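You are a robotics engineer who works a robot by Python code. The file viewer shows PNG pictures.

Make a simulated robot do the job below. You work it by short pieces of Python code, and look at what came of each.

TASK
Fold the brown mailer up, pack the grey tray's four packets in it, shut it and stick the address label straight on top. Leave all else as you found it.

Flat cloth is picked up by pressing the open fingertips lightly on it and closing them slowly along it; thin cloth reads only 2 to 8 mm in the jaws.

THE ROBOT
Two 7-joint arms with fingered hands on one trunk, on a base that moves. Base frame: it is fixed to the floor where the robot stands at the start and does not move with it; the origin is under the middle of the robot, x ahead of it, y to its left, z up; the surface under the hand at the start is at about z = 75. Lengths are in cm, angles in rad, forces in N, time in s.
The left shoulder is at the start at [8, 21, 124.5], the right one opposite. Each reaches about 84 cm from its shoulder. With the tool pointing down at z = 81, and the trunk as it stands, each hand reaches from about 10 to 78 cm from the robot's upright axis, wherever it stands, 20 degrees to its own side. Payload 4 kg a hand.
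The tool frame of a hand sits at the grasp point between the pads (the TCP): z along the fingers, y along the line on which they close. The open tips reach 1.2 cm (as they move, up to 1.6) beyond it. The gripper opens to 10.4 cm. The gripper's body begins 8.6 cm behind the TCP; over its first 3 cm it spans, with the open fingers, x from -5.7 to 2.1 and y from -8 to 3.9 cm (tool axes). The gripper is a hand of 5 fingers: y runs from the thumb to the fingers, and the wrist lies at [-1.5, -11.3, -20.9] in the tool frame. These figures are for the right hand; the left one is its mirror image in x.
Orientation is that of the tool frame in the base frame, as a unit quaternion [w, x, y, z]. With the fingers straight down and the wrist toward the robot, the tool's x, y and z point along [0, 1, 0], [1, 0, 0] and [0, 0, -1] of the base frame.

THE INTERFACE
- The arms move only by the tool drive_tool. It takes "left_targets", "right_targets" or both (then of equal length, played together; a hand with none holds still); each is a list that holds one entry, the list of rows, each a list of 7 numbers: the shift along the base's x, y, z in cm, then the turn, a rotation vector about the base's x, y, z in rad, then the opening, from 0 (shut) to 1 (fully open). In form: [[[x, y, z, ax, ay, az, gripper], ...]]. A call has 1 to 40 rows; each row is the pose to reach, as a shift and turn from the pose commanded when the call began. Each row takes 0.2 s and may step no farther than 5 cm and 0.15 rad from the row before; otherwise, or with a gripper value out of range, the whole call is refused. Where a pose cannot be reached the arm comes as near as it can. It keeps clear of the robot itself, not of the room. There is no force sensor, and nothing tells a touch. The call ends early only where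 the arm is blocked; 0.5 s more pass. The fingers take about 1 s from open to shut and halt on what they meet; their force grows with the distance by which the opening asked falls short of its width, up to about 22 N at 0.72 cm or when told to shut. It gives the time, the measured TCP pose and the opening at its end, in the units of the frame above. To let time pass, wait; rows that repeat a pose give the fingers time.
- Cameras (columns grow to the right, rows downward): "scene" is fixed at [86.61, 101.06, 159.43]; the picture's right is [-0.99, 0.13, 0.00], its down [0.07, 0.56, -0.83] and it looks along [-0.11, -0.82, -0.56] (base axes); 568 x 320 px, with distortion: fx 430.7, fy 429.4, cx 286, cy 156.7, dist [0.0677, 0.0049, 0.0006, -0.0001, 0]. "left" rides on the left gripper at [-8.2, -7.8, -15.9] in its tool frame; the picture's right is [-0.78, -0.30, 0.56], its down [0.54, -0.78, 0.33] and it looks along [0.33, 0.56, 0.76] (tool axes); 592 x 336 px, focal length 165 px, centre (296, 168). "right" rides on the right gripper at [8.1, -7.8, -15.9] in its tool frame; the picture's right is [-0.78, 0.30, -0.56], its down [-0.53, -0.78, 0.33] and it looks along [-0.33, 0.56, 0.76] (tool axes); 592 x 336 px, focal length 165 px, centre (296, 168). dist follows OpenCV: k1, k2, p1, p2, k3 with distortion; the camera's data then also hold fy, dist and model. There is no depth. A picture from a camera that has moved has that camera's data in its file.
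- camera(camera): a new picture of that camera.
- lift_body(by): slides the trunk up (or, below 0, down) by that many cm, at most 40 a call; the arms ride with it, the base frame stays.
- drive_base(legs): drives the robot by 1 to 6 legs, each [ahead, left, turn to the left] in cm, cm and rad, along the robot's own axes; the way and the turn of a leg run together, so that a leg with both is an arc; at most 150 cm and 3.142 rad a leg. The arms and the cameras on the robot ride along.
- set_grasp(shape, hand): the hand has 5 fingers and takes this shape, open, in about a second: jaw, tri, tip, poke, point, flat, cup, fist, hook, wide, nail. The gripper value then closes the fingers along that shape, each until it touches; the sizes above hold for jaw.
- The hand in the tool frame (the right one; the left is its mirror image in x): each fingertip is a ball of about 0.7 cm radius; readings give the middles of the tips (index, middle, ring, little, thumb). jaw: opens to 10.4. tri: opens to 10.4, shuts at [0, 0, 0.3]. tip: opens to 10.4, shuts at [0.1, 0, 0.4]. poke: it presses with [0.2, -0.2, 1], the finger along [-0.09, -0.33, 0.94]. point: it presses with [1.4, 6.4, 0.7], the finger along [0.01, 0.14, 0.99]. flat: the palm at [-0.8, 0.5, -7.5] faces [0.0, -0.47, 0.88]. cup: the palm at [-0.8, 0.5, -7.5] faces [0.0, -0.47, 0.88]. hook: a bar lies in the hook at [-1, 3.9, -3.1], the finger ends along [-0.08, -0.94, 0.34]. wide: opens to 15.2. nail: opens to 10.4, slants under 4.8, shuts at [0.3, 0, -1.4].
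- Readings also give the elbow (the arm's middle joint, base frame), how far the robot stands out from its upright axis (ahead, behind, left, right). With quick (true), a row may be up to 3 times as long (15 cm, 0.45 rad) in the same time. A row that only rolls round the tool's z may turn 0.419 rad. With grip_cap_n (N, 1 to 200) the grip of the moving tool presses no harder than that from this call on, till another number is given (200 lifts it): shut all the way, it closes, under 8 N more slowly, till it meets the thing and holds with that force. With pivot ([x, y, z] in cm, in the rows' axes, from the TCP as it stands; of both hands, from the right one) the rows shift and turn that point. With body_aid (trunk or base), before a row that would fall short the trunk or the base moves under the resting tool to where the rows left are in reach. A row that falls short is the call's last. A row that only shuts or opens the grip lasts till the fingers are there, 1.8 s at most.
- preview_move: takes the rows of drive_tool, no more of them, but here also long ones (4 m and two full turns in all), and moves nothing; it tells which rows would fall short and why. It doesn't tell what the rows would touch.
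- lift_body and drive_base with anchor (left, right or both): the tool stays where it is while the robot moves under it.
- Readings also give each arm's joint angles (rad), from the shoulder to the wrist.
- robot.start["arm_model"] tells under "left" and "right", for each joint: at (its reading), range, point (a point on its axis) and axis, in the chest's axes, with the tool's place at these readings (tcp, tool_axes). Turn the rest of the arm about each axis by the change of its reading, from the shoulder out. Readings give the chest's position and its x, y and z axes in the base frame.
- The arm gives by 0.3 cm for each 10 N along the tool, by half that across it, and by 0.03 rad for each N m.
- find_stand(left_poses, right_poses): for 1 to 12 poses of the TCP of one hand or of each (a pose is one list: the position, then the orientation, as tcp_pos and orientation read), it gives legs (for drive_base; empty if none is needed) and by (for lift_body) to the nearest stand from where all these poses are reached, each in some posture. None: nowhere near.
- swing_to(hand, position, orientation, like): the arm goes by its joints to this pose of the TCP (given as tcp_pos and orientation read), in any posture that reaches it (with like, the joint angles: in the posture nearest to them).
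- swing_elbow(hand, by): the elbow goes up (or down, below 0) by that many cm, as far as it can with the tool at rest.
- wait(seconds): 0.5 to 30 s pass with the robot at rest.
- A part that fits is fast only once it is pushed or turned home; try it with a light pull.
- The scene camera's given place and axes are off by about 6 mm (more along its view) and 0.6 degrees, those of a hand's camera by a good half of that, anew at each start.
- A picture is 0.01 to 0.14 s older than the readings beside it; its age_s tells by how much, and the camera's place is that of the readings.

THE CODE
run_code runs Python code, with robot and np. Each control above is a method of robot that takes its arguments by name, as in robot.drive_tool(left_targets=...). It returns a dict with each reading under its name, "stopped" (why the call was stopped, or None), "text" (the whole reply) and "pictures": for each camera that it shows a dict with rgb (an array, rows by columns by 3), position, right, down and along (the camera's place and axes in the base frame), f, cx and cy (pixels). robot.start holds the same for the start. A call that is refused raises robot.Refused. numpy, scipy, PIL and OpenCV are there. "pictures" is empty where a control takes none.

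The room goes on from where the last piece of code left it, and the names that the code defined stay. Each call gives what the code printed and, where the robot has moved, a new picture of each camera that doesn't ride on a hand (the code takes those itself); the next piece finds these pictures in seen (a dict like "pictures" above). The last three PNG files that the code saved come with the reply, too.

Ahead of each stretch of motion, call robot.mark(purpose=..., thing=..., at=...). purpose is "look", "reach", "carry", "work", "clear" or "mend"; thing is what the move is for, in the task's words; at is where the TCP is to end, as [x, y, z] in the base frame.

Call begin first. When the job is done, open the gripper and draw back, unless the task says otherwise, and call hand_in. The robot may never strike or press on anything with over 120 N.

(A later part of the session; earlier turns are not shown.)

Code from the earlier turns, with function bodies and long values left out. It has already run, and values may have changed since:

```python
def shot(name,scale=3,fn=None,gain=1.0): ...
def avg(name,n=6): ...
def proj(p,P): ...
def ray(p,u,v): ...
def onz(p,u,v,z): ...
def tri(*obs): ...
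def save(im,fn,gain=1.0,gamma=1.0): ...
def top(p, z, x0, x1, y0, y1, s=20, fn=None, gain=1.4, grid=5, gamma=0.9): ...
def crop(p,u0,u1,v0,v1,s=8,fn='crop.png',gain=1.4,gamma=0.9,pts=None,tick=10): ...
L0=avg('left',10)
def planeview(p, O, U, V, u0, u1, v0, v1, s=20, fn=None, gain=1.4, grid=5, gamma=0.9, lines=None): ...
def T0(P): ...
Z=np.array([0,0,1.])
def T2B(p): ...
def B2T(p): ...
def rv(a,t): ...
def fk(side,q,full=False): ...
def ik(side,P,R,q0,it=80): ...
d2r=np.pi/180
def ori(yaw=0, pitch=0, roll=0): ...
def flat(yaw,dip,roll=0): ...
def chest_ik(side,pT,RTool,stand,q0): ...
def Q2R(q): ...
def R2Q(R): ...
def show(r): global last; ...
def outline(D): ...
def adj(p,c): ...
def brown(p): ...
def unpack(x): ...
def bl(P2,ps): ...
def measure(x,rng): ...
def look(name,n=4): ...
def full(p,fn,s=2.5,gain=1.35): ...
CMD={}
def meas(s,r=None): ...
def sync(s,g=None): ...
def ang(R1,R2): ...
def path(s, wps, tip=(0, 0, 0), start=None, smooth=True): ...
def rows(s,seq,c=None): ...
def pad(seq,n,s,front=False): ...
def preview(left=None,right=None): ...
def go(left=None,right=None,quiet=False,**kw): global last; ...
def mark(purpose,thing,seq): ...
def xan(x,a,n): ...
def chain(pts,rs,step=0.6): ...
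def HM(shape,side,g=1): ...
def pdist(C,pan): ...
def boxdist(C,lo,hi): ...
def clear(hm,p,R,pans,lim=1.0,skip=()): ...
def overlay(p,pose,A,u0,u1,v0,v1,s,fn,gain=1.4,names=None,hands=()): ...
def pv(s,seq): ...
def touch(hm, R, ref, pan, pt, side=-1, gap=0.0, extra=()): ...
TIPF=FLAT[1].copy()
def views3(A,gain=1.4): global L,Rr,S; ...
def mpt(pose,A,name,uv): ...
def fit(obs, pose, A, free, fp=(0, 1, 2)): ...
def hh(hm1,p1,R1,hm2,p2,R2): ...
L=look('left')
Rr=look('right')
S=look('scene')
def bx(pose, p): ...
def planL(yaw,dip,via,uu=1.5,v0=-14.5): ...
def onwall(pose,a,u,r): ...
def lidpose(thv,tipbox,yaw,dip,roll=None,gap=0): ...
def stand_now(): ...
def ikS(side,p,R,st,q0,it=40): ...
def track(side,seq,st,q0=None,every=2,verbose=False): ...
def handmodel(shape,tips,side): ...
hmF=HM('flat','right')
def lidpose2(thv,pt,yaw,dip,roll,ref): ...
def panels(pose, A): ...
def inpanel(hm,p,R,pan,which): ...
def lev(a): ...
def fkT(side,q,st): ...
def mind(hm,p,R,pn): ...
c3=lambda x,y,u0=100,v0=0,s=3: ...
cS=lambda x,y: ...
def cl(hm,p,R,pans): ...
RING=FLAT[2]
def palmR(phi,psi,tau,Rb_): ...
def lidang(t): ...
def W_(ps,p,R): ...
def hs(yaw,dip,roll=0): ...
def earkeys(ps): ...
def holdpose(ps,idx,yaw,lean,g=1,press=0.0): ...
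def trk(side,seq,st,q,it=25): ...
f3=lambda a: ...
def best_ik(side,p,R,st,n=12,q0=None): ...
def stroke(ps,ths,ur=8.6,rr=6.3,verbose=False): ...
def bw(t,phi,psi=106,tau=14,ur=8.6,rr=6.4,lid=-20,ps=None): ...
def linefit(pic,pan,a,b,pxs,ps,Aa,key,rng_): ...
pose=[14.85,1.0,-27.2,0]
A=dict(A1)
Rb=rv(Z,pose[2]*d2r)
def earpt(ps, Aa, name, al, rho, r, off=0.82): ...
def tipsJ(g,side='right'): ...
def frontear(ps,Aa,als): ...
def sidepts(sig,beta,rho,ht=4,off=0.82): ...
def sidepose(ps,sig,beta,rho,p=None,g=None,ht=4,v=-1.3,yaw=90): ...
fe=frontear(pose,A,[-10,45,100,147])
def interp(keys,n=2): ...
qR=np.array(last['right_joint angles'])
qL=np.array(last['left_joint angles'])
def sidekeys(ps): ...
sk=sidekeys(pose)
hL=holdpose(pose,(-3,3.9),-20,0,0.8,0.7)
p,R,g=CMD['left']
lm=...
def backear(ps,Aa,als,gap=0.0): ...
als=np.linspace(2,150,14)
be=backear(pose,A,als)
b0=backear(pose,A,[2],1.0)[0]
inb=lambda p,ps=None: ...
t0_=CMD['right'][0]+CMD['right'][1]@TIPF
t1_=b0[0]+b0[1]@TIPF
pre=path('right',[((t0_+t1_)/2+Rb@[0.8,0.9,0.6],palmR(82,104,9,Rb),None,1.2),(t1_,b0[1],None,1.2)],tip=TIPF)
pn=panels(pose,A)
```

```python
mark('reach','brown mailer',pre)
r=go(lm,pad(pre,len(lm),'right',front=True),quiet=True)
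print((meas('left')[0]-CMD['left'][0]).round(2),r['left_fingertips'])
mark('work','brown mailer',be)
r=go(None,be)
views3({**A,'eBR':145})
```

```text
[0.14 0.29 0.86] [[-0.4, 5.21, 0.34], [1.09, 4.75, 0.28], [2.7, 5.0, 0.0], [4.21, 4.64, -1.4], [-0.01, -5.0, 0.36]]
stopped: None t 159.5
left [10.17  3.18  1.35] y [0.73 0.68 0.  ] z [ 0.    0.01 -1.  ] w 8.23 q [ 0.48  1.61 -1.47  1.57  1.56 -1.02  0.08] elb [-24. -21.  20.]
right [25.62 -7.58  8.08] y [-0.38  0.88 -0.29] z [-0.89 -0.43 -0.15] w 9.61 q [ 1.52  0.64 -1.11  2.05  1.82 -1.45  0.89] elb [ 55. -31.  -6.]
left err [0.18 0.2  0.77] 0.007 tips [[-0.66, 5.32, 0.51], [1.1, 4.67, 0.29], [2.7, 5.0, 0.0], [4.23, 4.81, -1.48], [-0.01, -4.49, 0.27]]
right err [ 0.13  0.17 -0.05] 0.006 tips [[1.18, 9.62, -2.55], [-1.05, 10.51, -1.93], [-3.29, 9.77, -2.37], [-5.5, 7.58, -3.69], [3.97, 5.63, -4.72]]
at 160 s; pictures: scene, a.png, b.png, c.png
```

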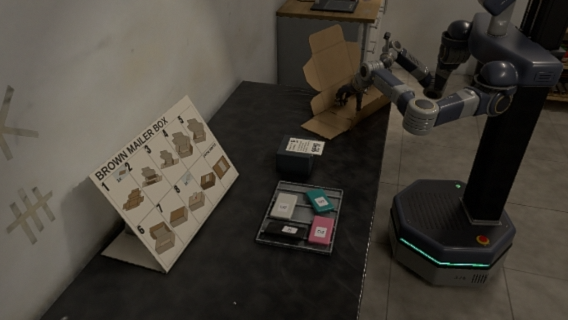

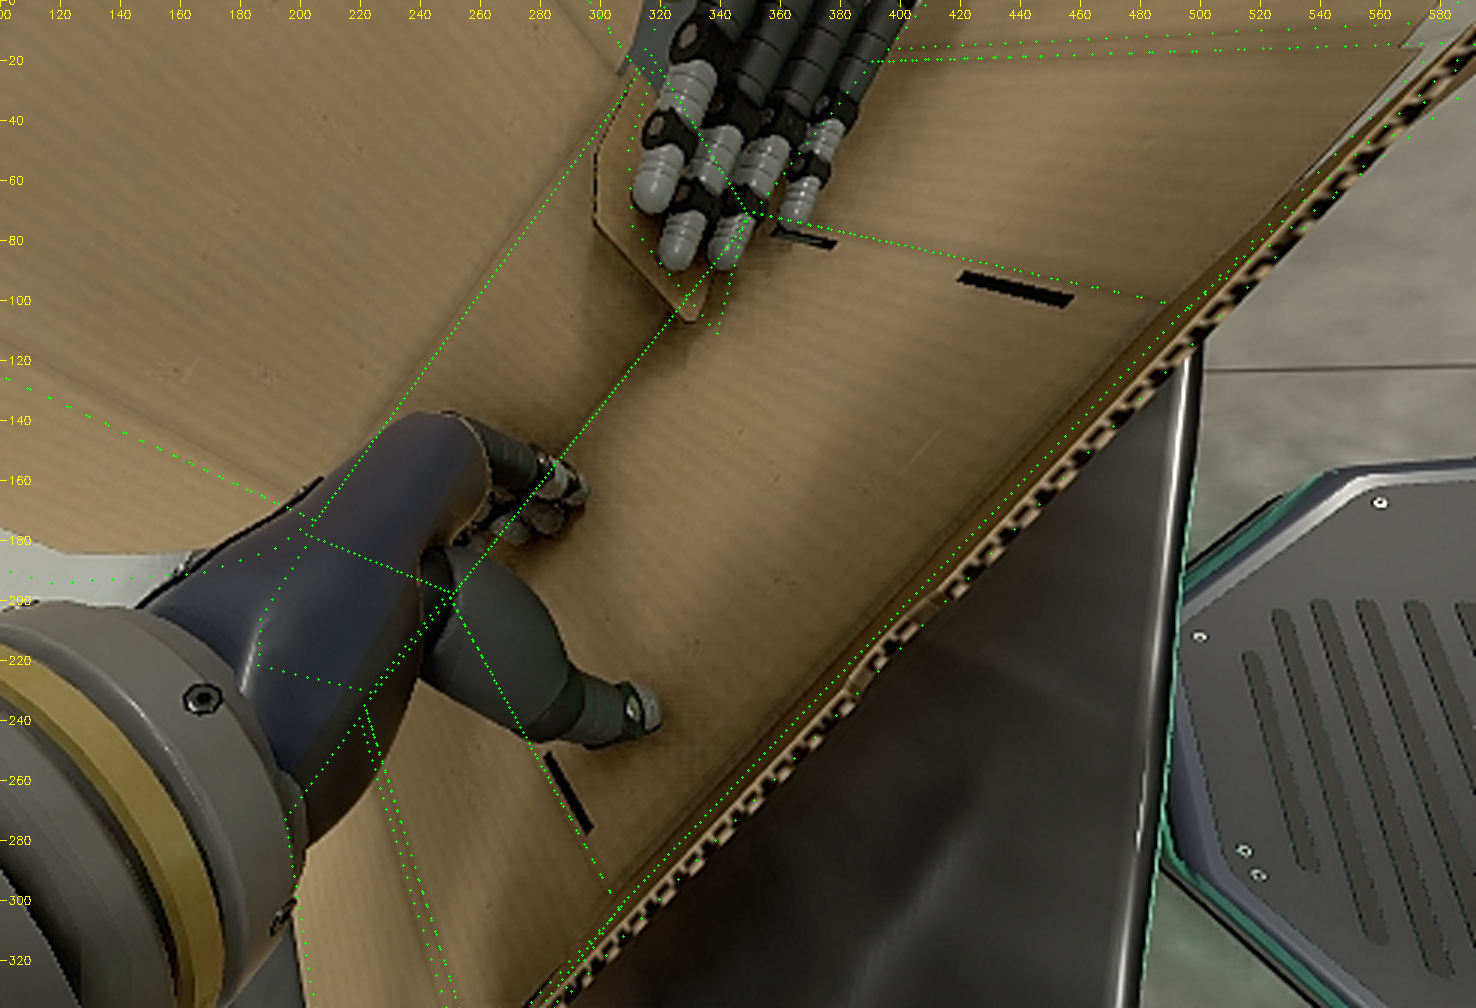

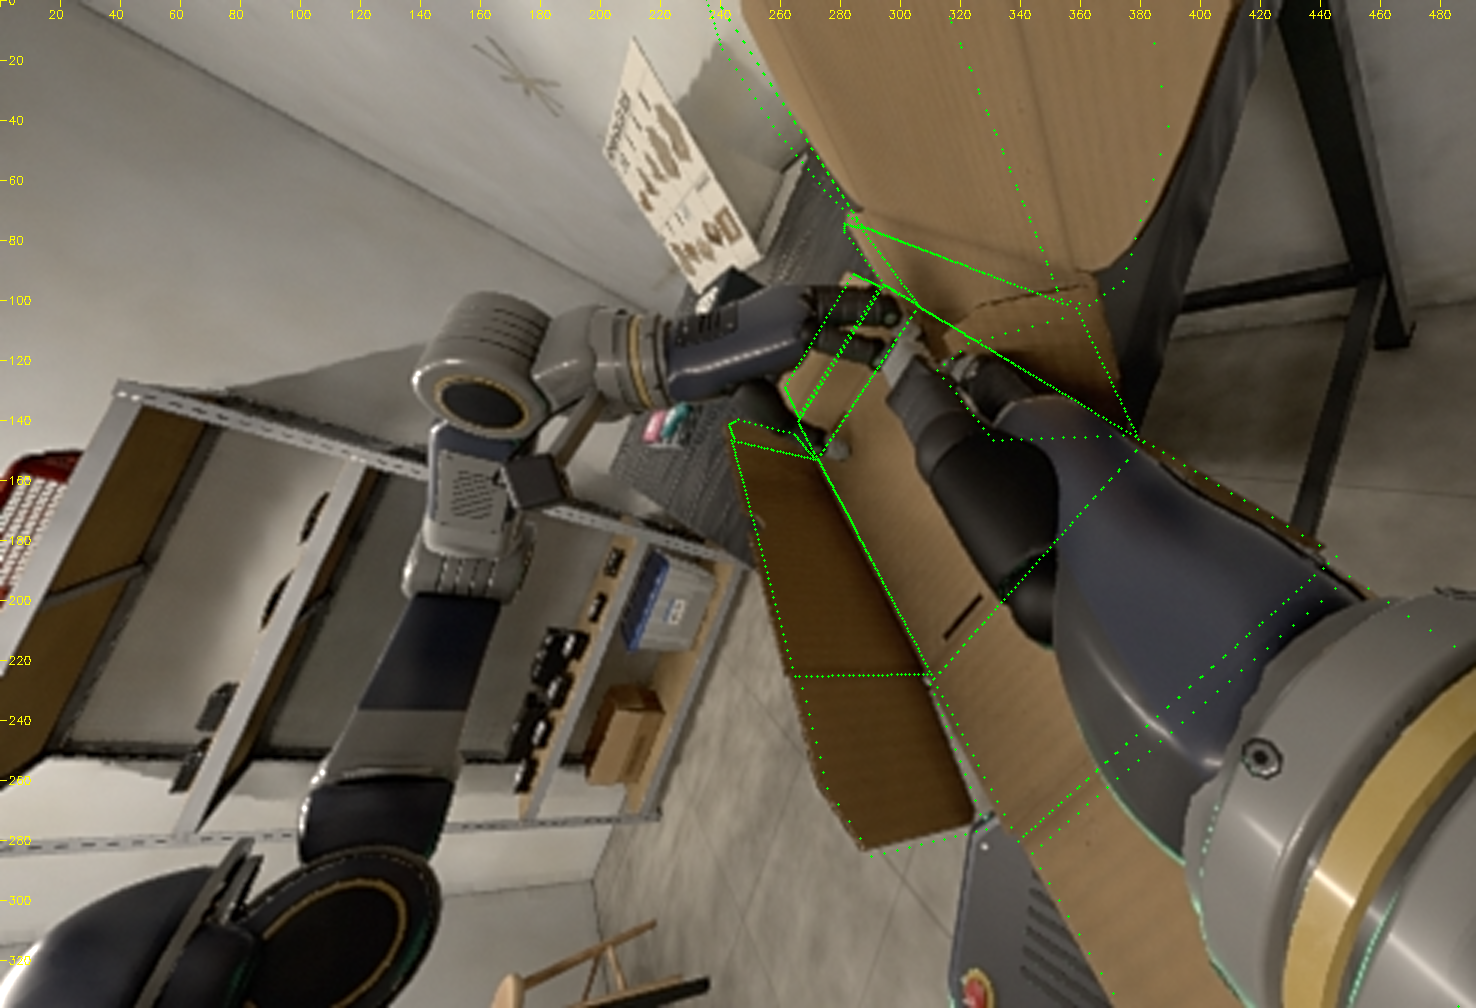

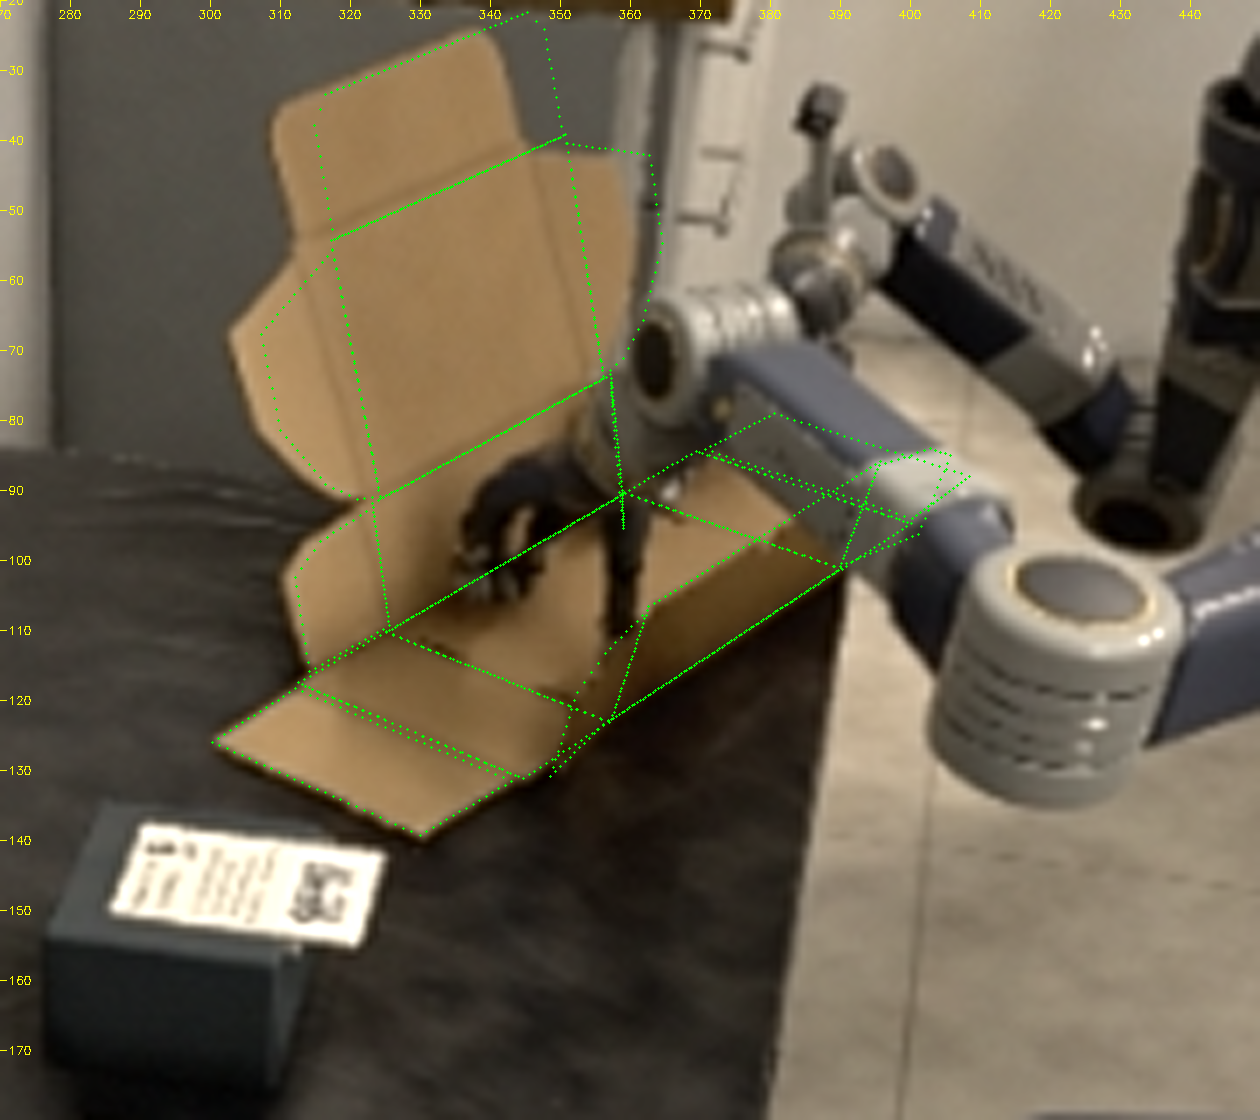

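```python
obs=[(L,'base',(11.47,4.05),c3(805,238)),(L,'base',(11.47,-4.05),c3(1016,289)),(L,'base',(-11.47,-4.05),c3(568,793)),(L,'eBR',(19.1,13.7),c3(597,223)),(L,'eBR',(19.1,8),c3(692,322)),(L,'eBR',(16.6,14.9),c3(597,150)),(L,'back',(11.05,15.45),c3(617,75)),(L,'front',(0,-15.43),c3(897,648)),
(Rr,'base',(11.47,-4.05),c3(963,617,0)),(Rr,'back',(11.05,15.45),c3(1080,270,0)),
(S,'iL',(-28.28,7.1),cS(213,741)),(S,'iL',(-28.28,-7.1),cS(425,836)),(S,'dL',(-18,27.2),cS(230,338)),(S,'lid',(-11.05,30.3),cS(293,241))]
obs=[o for o in obs if o[1]!='front']
p1,A1=fit(obs,pose,{**A,'eBR':148},['back','lid','eBR'],fp=(0,1,2))
print(linefit(L,'front',(-11.8,-15.43),(11.8,-15.43),[c3(1100,442),c3(700,857),c3(1190,352)],p1,A1,'front',np.arange(65,95,.5)))
overlay(L,p1,A1,260,520,0,200,5,'a.png',1.6)
```

```text
pose [ 14.87   1.17 -26.99   0.  ] {'back': np.float64(68.8), 'lid': np.float64(-1.2), 'eBR': np.float64(148.8)} res [-0.1  0.7 -1.1  0.5  0.9 -0.6  0.4  0.2  1.1  2.3  1.   1.2  1.9  3.1
  3.3  0.3  3.3  2.  -0.3  0.2 -0.9 -0.1 -0.2 -0.3  0.2  0.4]
(np.float64(1.0015342642927345), np.float64(77.0))
at 160 s; pictures: a.png
```

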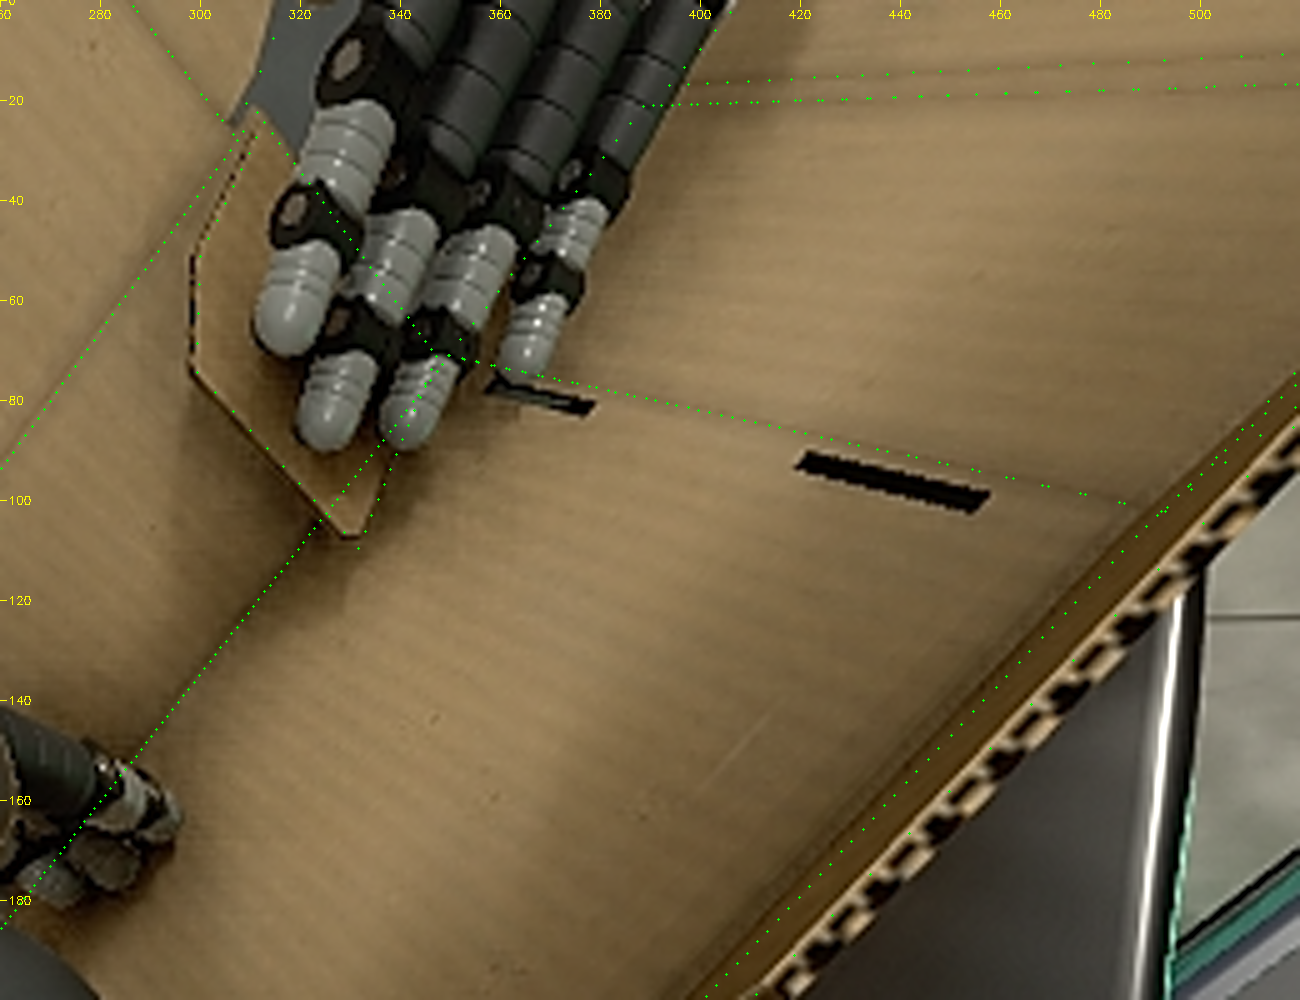

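```python
pose=[14.85,1.1,-27.05,0];Rb=rv(Z,pose[2]*d2r);A['front']=77
Rk=CMD['right'][1]
rel=path('right',[(bx(pose,(9.0,3.6,4.9)),Rk,None,1.6),(bx(pose,(12,3.3,5.2)),Rk,None,1.8),(bx(pose,(16.5,3.3,5.8)),Rk,None,2.2)],tip=TIPF)
print(pv('right',rel))
mark('clear','brown mailer',rel)
r=go(None,rel)
views3({**A,'eBR':90})
```

```text
every row is in reach
stopped: None t 161.3
left [10.16  3.16  1.36] y [0.73 0.68 0.  ] z [-0.  0. -1.] w 8.2 q [ 0.47  1.61 -1.47  1.57  1.56 -1.02  0.08] elb [-24. -21.  20.]
right [ 33.28 -13.29   9.45] y [-0.38  0.88 -0.29] z [-0.89 -0.43 -0.15] w 9.61 q [ 1.78  0.6  -0.96  2.08  2.02 -1.76  0.88] elb [ 54. -35.  -7.]
left err [0.16 0.18 0.78] 0.006 tips [[-0.66, 5.32, 0.51], [1.1, 4.67, 0.29], [2.7, 5.0, 0.0], [4.22, 4.8, -1.5], [-0.01, -4.49, 0.27]]
right err [ 0.08  0.09 -0.04] 0.006 tips [[1.18, 9.62, -2.55], [-1.02, 10.68, -2.0], [-3.29, 9.77, -2.37], [-5.5, 7.58, -3.69], [3.97, 5.63, -4.72]]
at 161 s; pictures: scene, a.png, b.png, c.png
```

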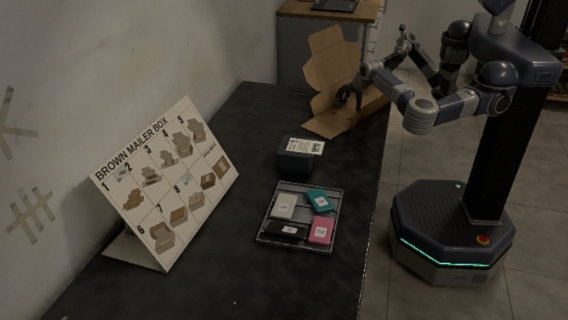

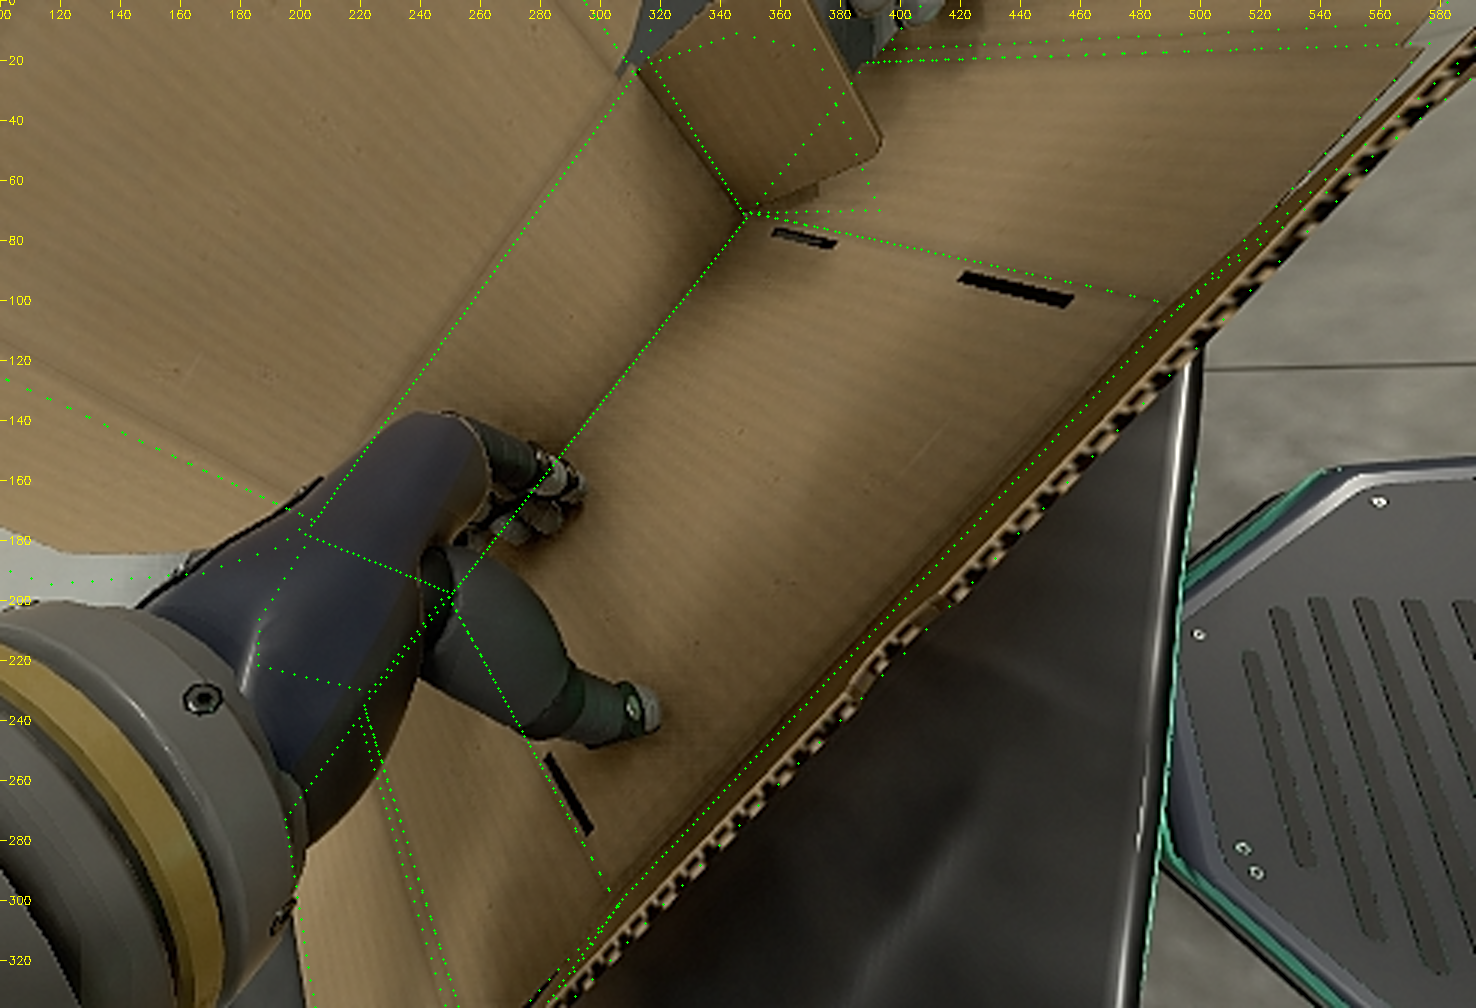

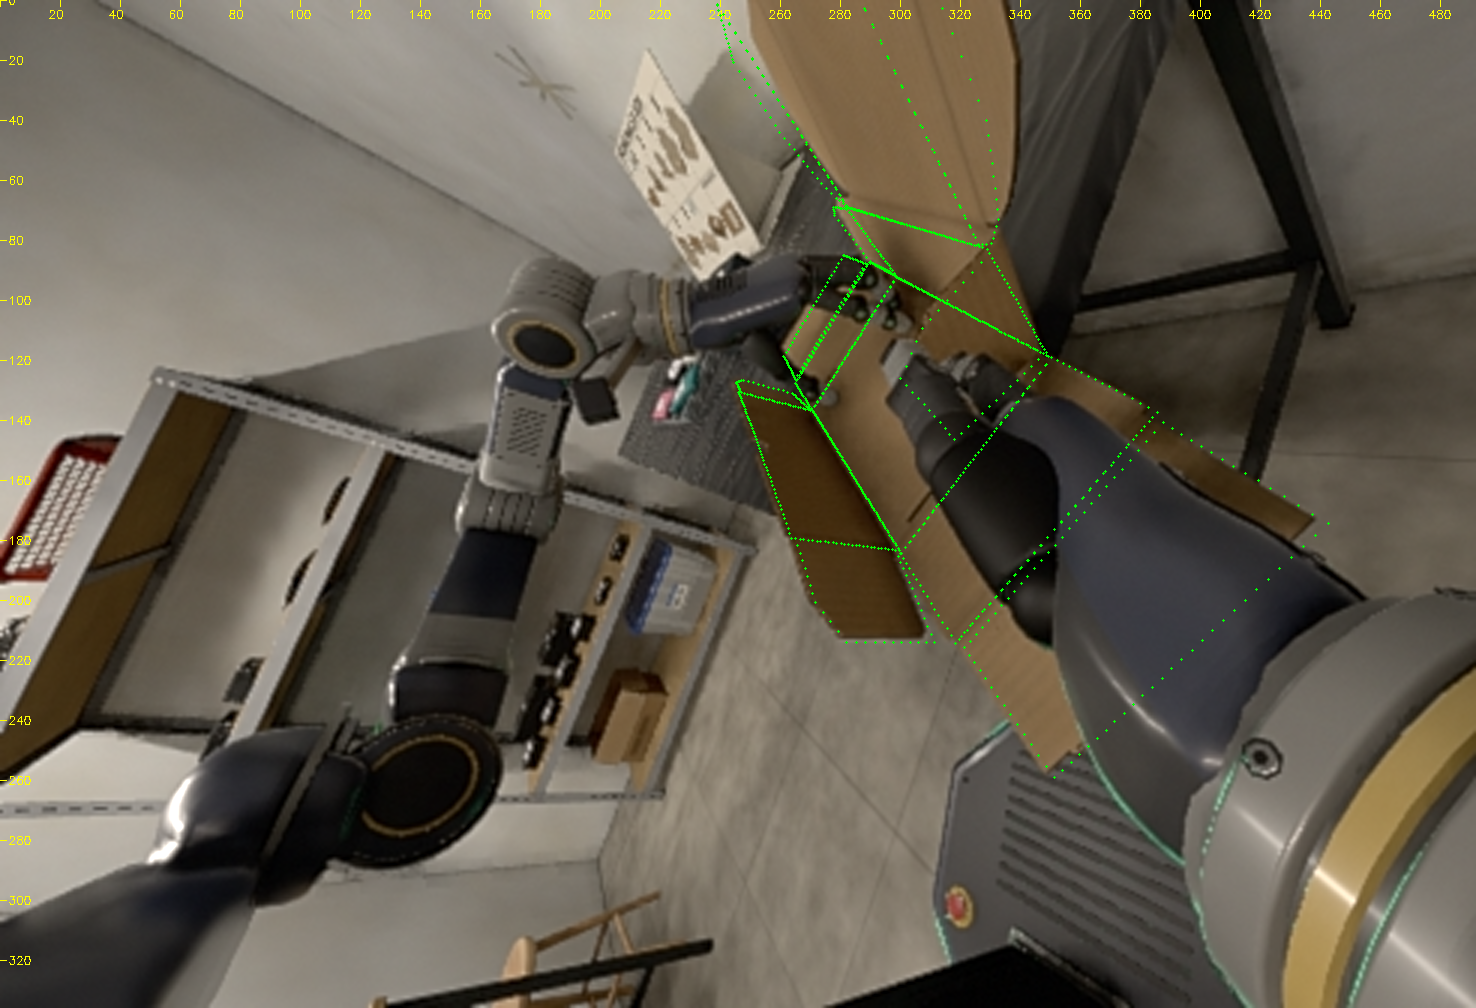

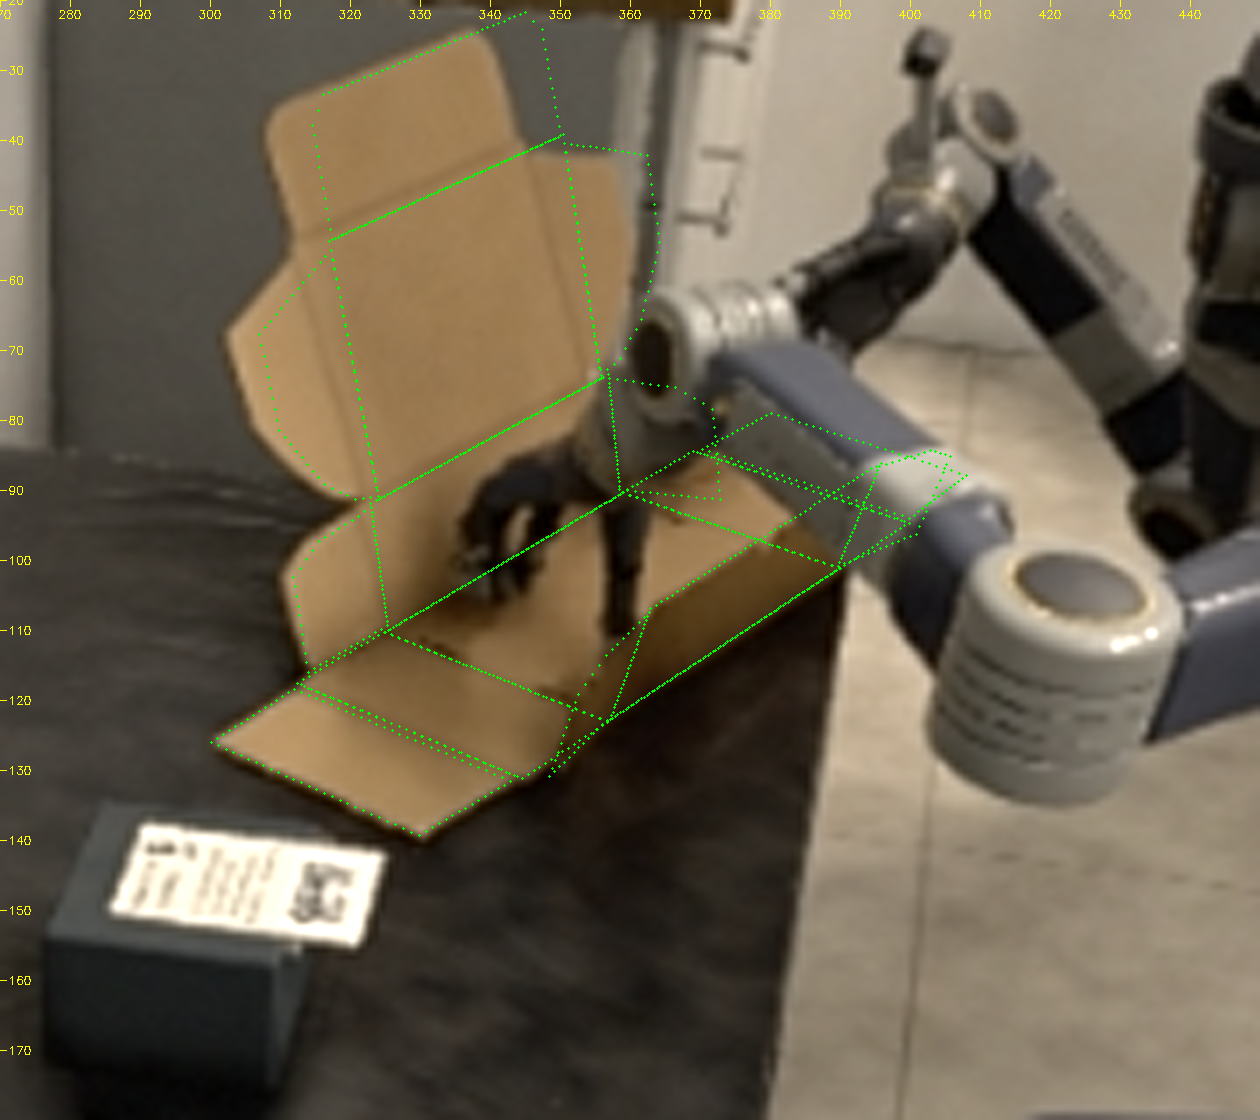

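```python
obs=[(L,'base',(11.47,4.05),c3(805,238)),(L,'base',(11.47,-4.05),c3(1016,289)),(L,'base',(-11.47,-4.05),c3(568,793)),(L,'eBR',(19.1,8.3),c3(883,150)),(L,'back',(11.05,15.45),c3(617,75)),(Rr,'back',(11.05,15.45),c3(992,226,0)),
(S,'iL',(-28.28,7.1),cS(213,741)),(S,'iL',(-28.28,-7.1),cS(425,836)),(S,'dL',(-18,27.2),cS(225,340)),(S,'lid',(-11.05,30.3),cS(290,241))]
p1,A1=fit(obs,pose,{**A,'eBR':75},['back','lid','eBR'],fp=(0,1,2))
overlay(L,p1,A1,290,420,0,100,10,'a.png',1.6)
crop(L0,0,592,0,336,s=2,fn='b.png',gain=1.3)
```

```text
pose [ 14.89   1.13 -26.87   0.  ] {'back': np.float64(69.4), 'lid': np.float64(-3.6), 'eBR': np.float64(80.7)} res [-0.2  0.3 -1.1 -0.3  1.4 -0.8  0.2  0.2  1.9  2.6  1.5  1.6 -0.1  0.3
 -0.6 -0.1  0.1 -0.4 -0.   0.6]
at 161 s; pictures: a.png, b.png
```

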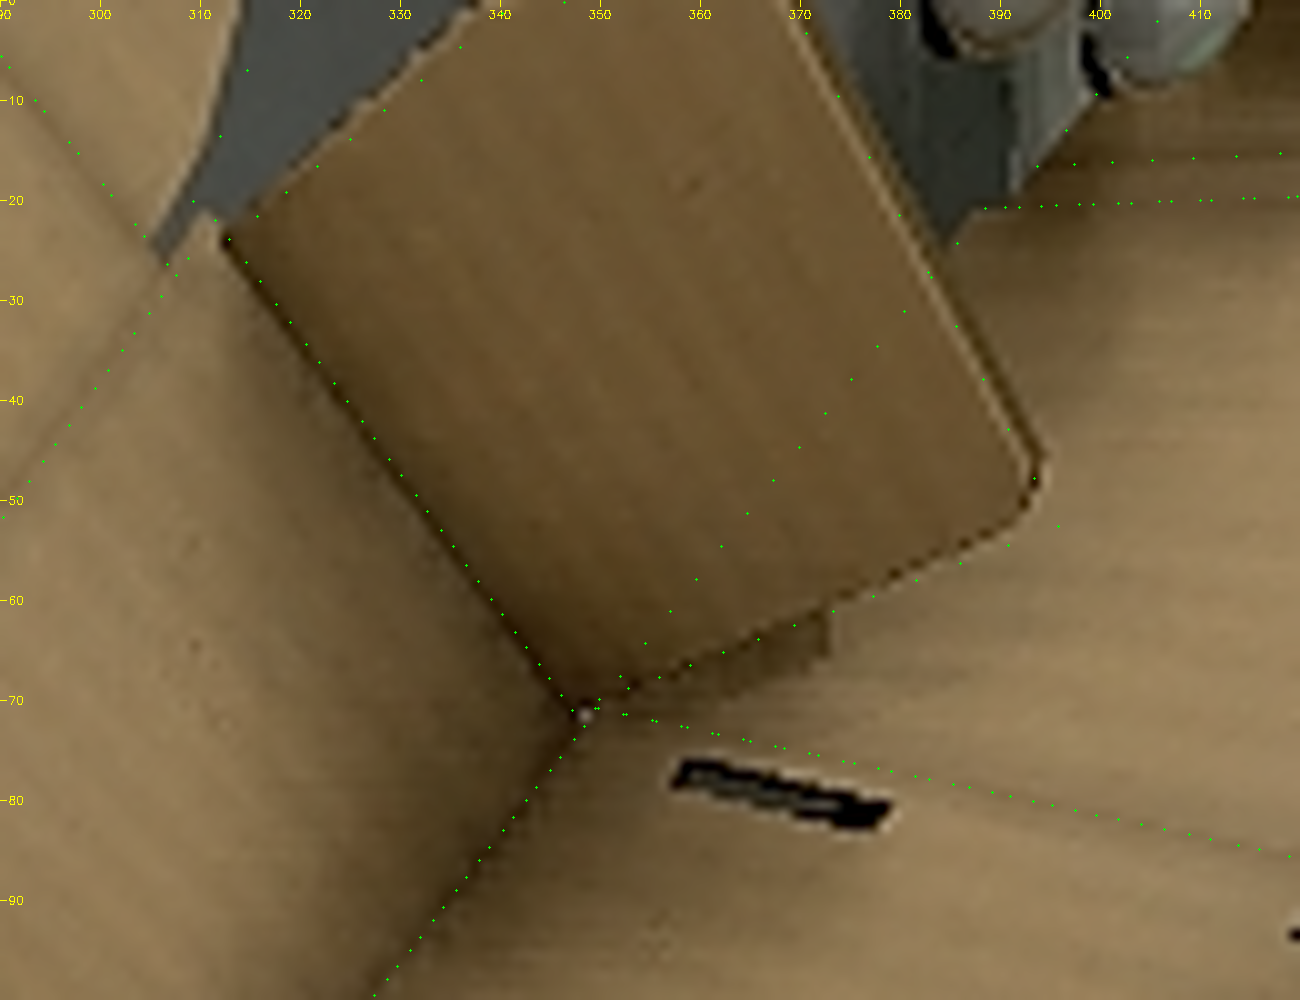

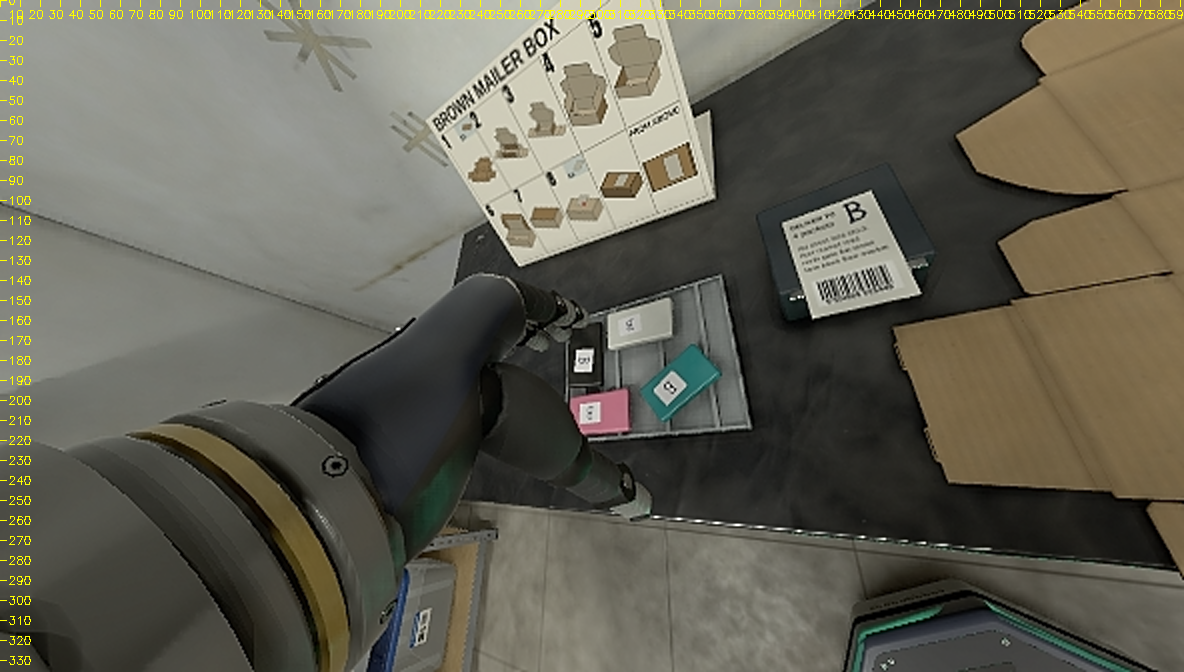

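```python
A.update(back=69.4,lid=-3.6,eBR=80.5)
def bwM(t,phi,psi,tau,ur,rr,gap=0):
    R=palmR(phi,psi,tau,Rb);pn=panels(pose,{**A,'back':t})
    return touch(hmF,R,TIPF,pn['back'],(ur,7.7+rr),extra=(pn['lid'],pn['dR']),gap=gap)+R@TIPF,R
n0=bwM(69.4,72,104,6,9.8,5.6,0.7);n1=bwM(92,84,104,6,9.8,5.8);n2=bwM(73,76,104,6,9.8,5.8,0.3)
print(inb(n0[0]),inb(n1[0]),inb(n2[0]))
sync('right')
nu=path('right',[(bx(pose,(16.3,10.2,5.3)),palmR(80,106,0,Rb),None,2.2),(n0[0]+Rb@[3,0.5,0],n0[1],None,2),(n0[0],None,None,1.5)],tip=TIPF)
nu2=path('right',[(n1[0],n1[1],None,0.9),(n1[0],None,None,1,1),(n2[0],n2[1],None,0.6),(n2[0]+Rb@[6,0.6,1],None,None,2),(bx(pose,(23,11.5,9)),palmR(95,108,0,Rb),None,2.5)],tip=TIPF,start=nu[-1])
pn=panels(pose,A)
for i,q in enumerate(nu): print(i,clear(hmF,q[0],q[1],pn,1.0),end=' ')
pn=panels(pose,{**A,'back':77});print()
for i,q in enumerate(nu2): print(i,clear(hmF,q[0],q[1],pn,1.0),end=' ')
print();print(pv('right',nu+nu2))
```

```text
[ 9.8        11.39333473  4.5942922 ] [9.8        8.38629115 5.82750117] [ 9.8        10.79972518  5.1173311 ]
0 [] 1 [] 2 [] 3 [] 4 [] 5 [] 6 [] 7 ['back-index 0.7', 'lid-index 0.7', 'dR-index 0.8'] 
0 ['back-index 0.2', 'lid-index 0.2', 'eBR-ring 0.5', 'dR-index 0.4'] 1 ['back-middle -0.7', 'lid-index -0.8', 'eBR-ring -0.3', 'dR-index -0.6'] 2 ['back-middle -0.8', 'lid-index -0.3', 'eBR-ring -0.8', 'dR-thumb -1.1'] 3 ['back-middle -0.9', 'lid-index -0.1', 'eBR-ring -0.8', 'dR-index -0.8'] 4 ['back-ring -0.8', 'lid-index -0.2', 'eBR-ring -0.8', 'dR-thumb -0.8'] 5 ['back-middle -0.7', 'lid-index -0.8', 'eBR-ring -0.3', 'dR-index -0.8'] 6 ['back-index -0.3', 'lid-index -0.4', 'eBR-ring 0.4', 'dR-index -0.0'] 7 ['back-index 0.5', 'lid-index 0.4', 'dR-index 0.7'] 8 ['back-index 0.9', 'lid-index 0.9', 'dR-index 1.0'] 9 [] 10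 [] 11 [] 12 [] 13 [] 14 [] 
every row is in reach
at 161 s; pictures: scene
```

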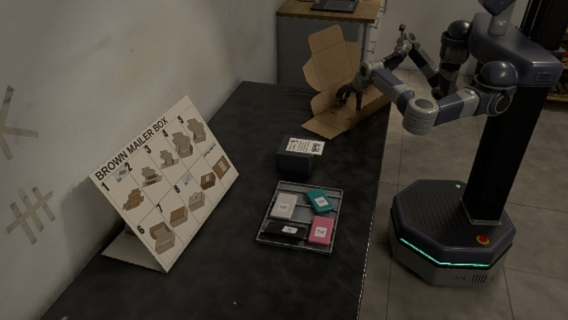

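```python
mark('work','brown mailer',nu2[:4])
r=go(None,nu+nu2,quiet=True)
r=robot.set_grasp(shape='jaw',hand='right');show(r)
A['back']=77
views3(A)
print(inb(meas('right')[0]))
```

```text
stopped: None t 167.3
left [10.25  3.24  1.41] y [0.73 0.68 0.01] z [ 0.    0.01 -1.  ] w 8.38 q [ 0.48  1.61 -1.47  1.57  1.56 -1.02  0.08] elb [-24. -21.  20.]
right [44.52 -9.01 11.96] y [-0.52  0.82 -0.23] z [-0.79 -0.57 -0.22] w 9.98 q [ 1.59  0.99 -0.86  1.54  2.25 -1.93  0.55] elb [ 62. -31.   1.]
[31.02070249  4.48393852 11.96      ]
at 167 s; pictures: scene, a.png, b.png, c.png
```

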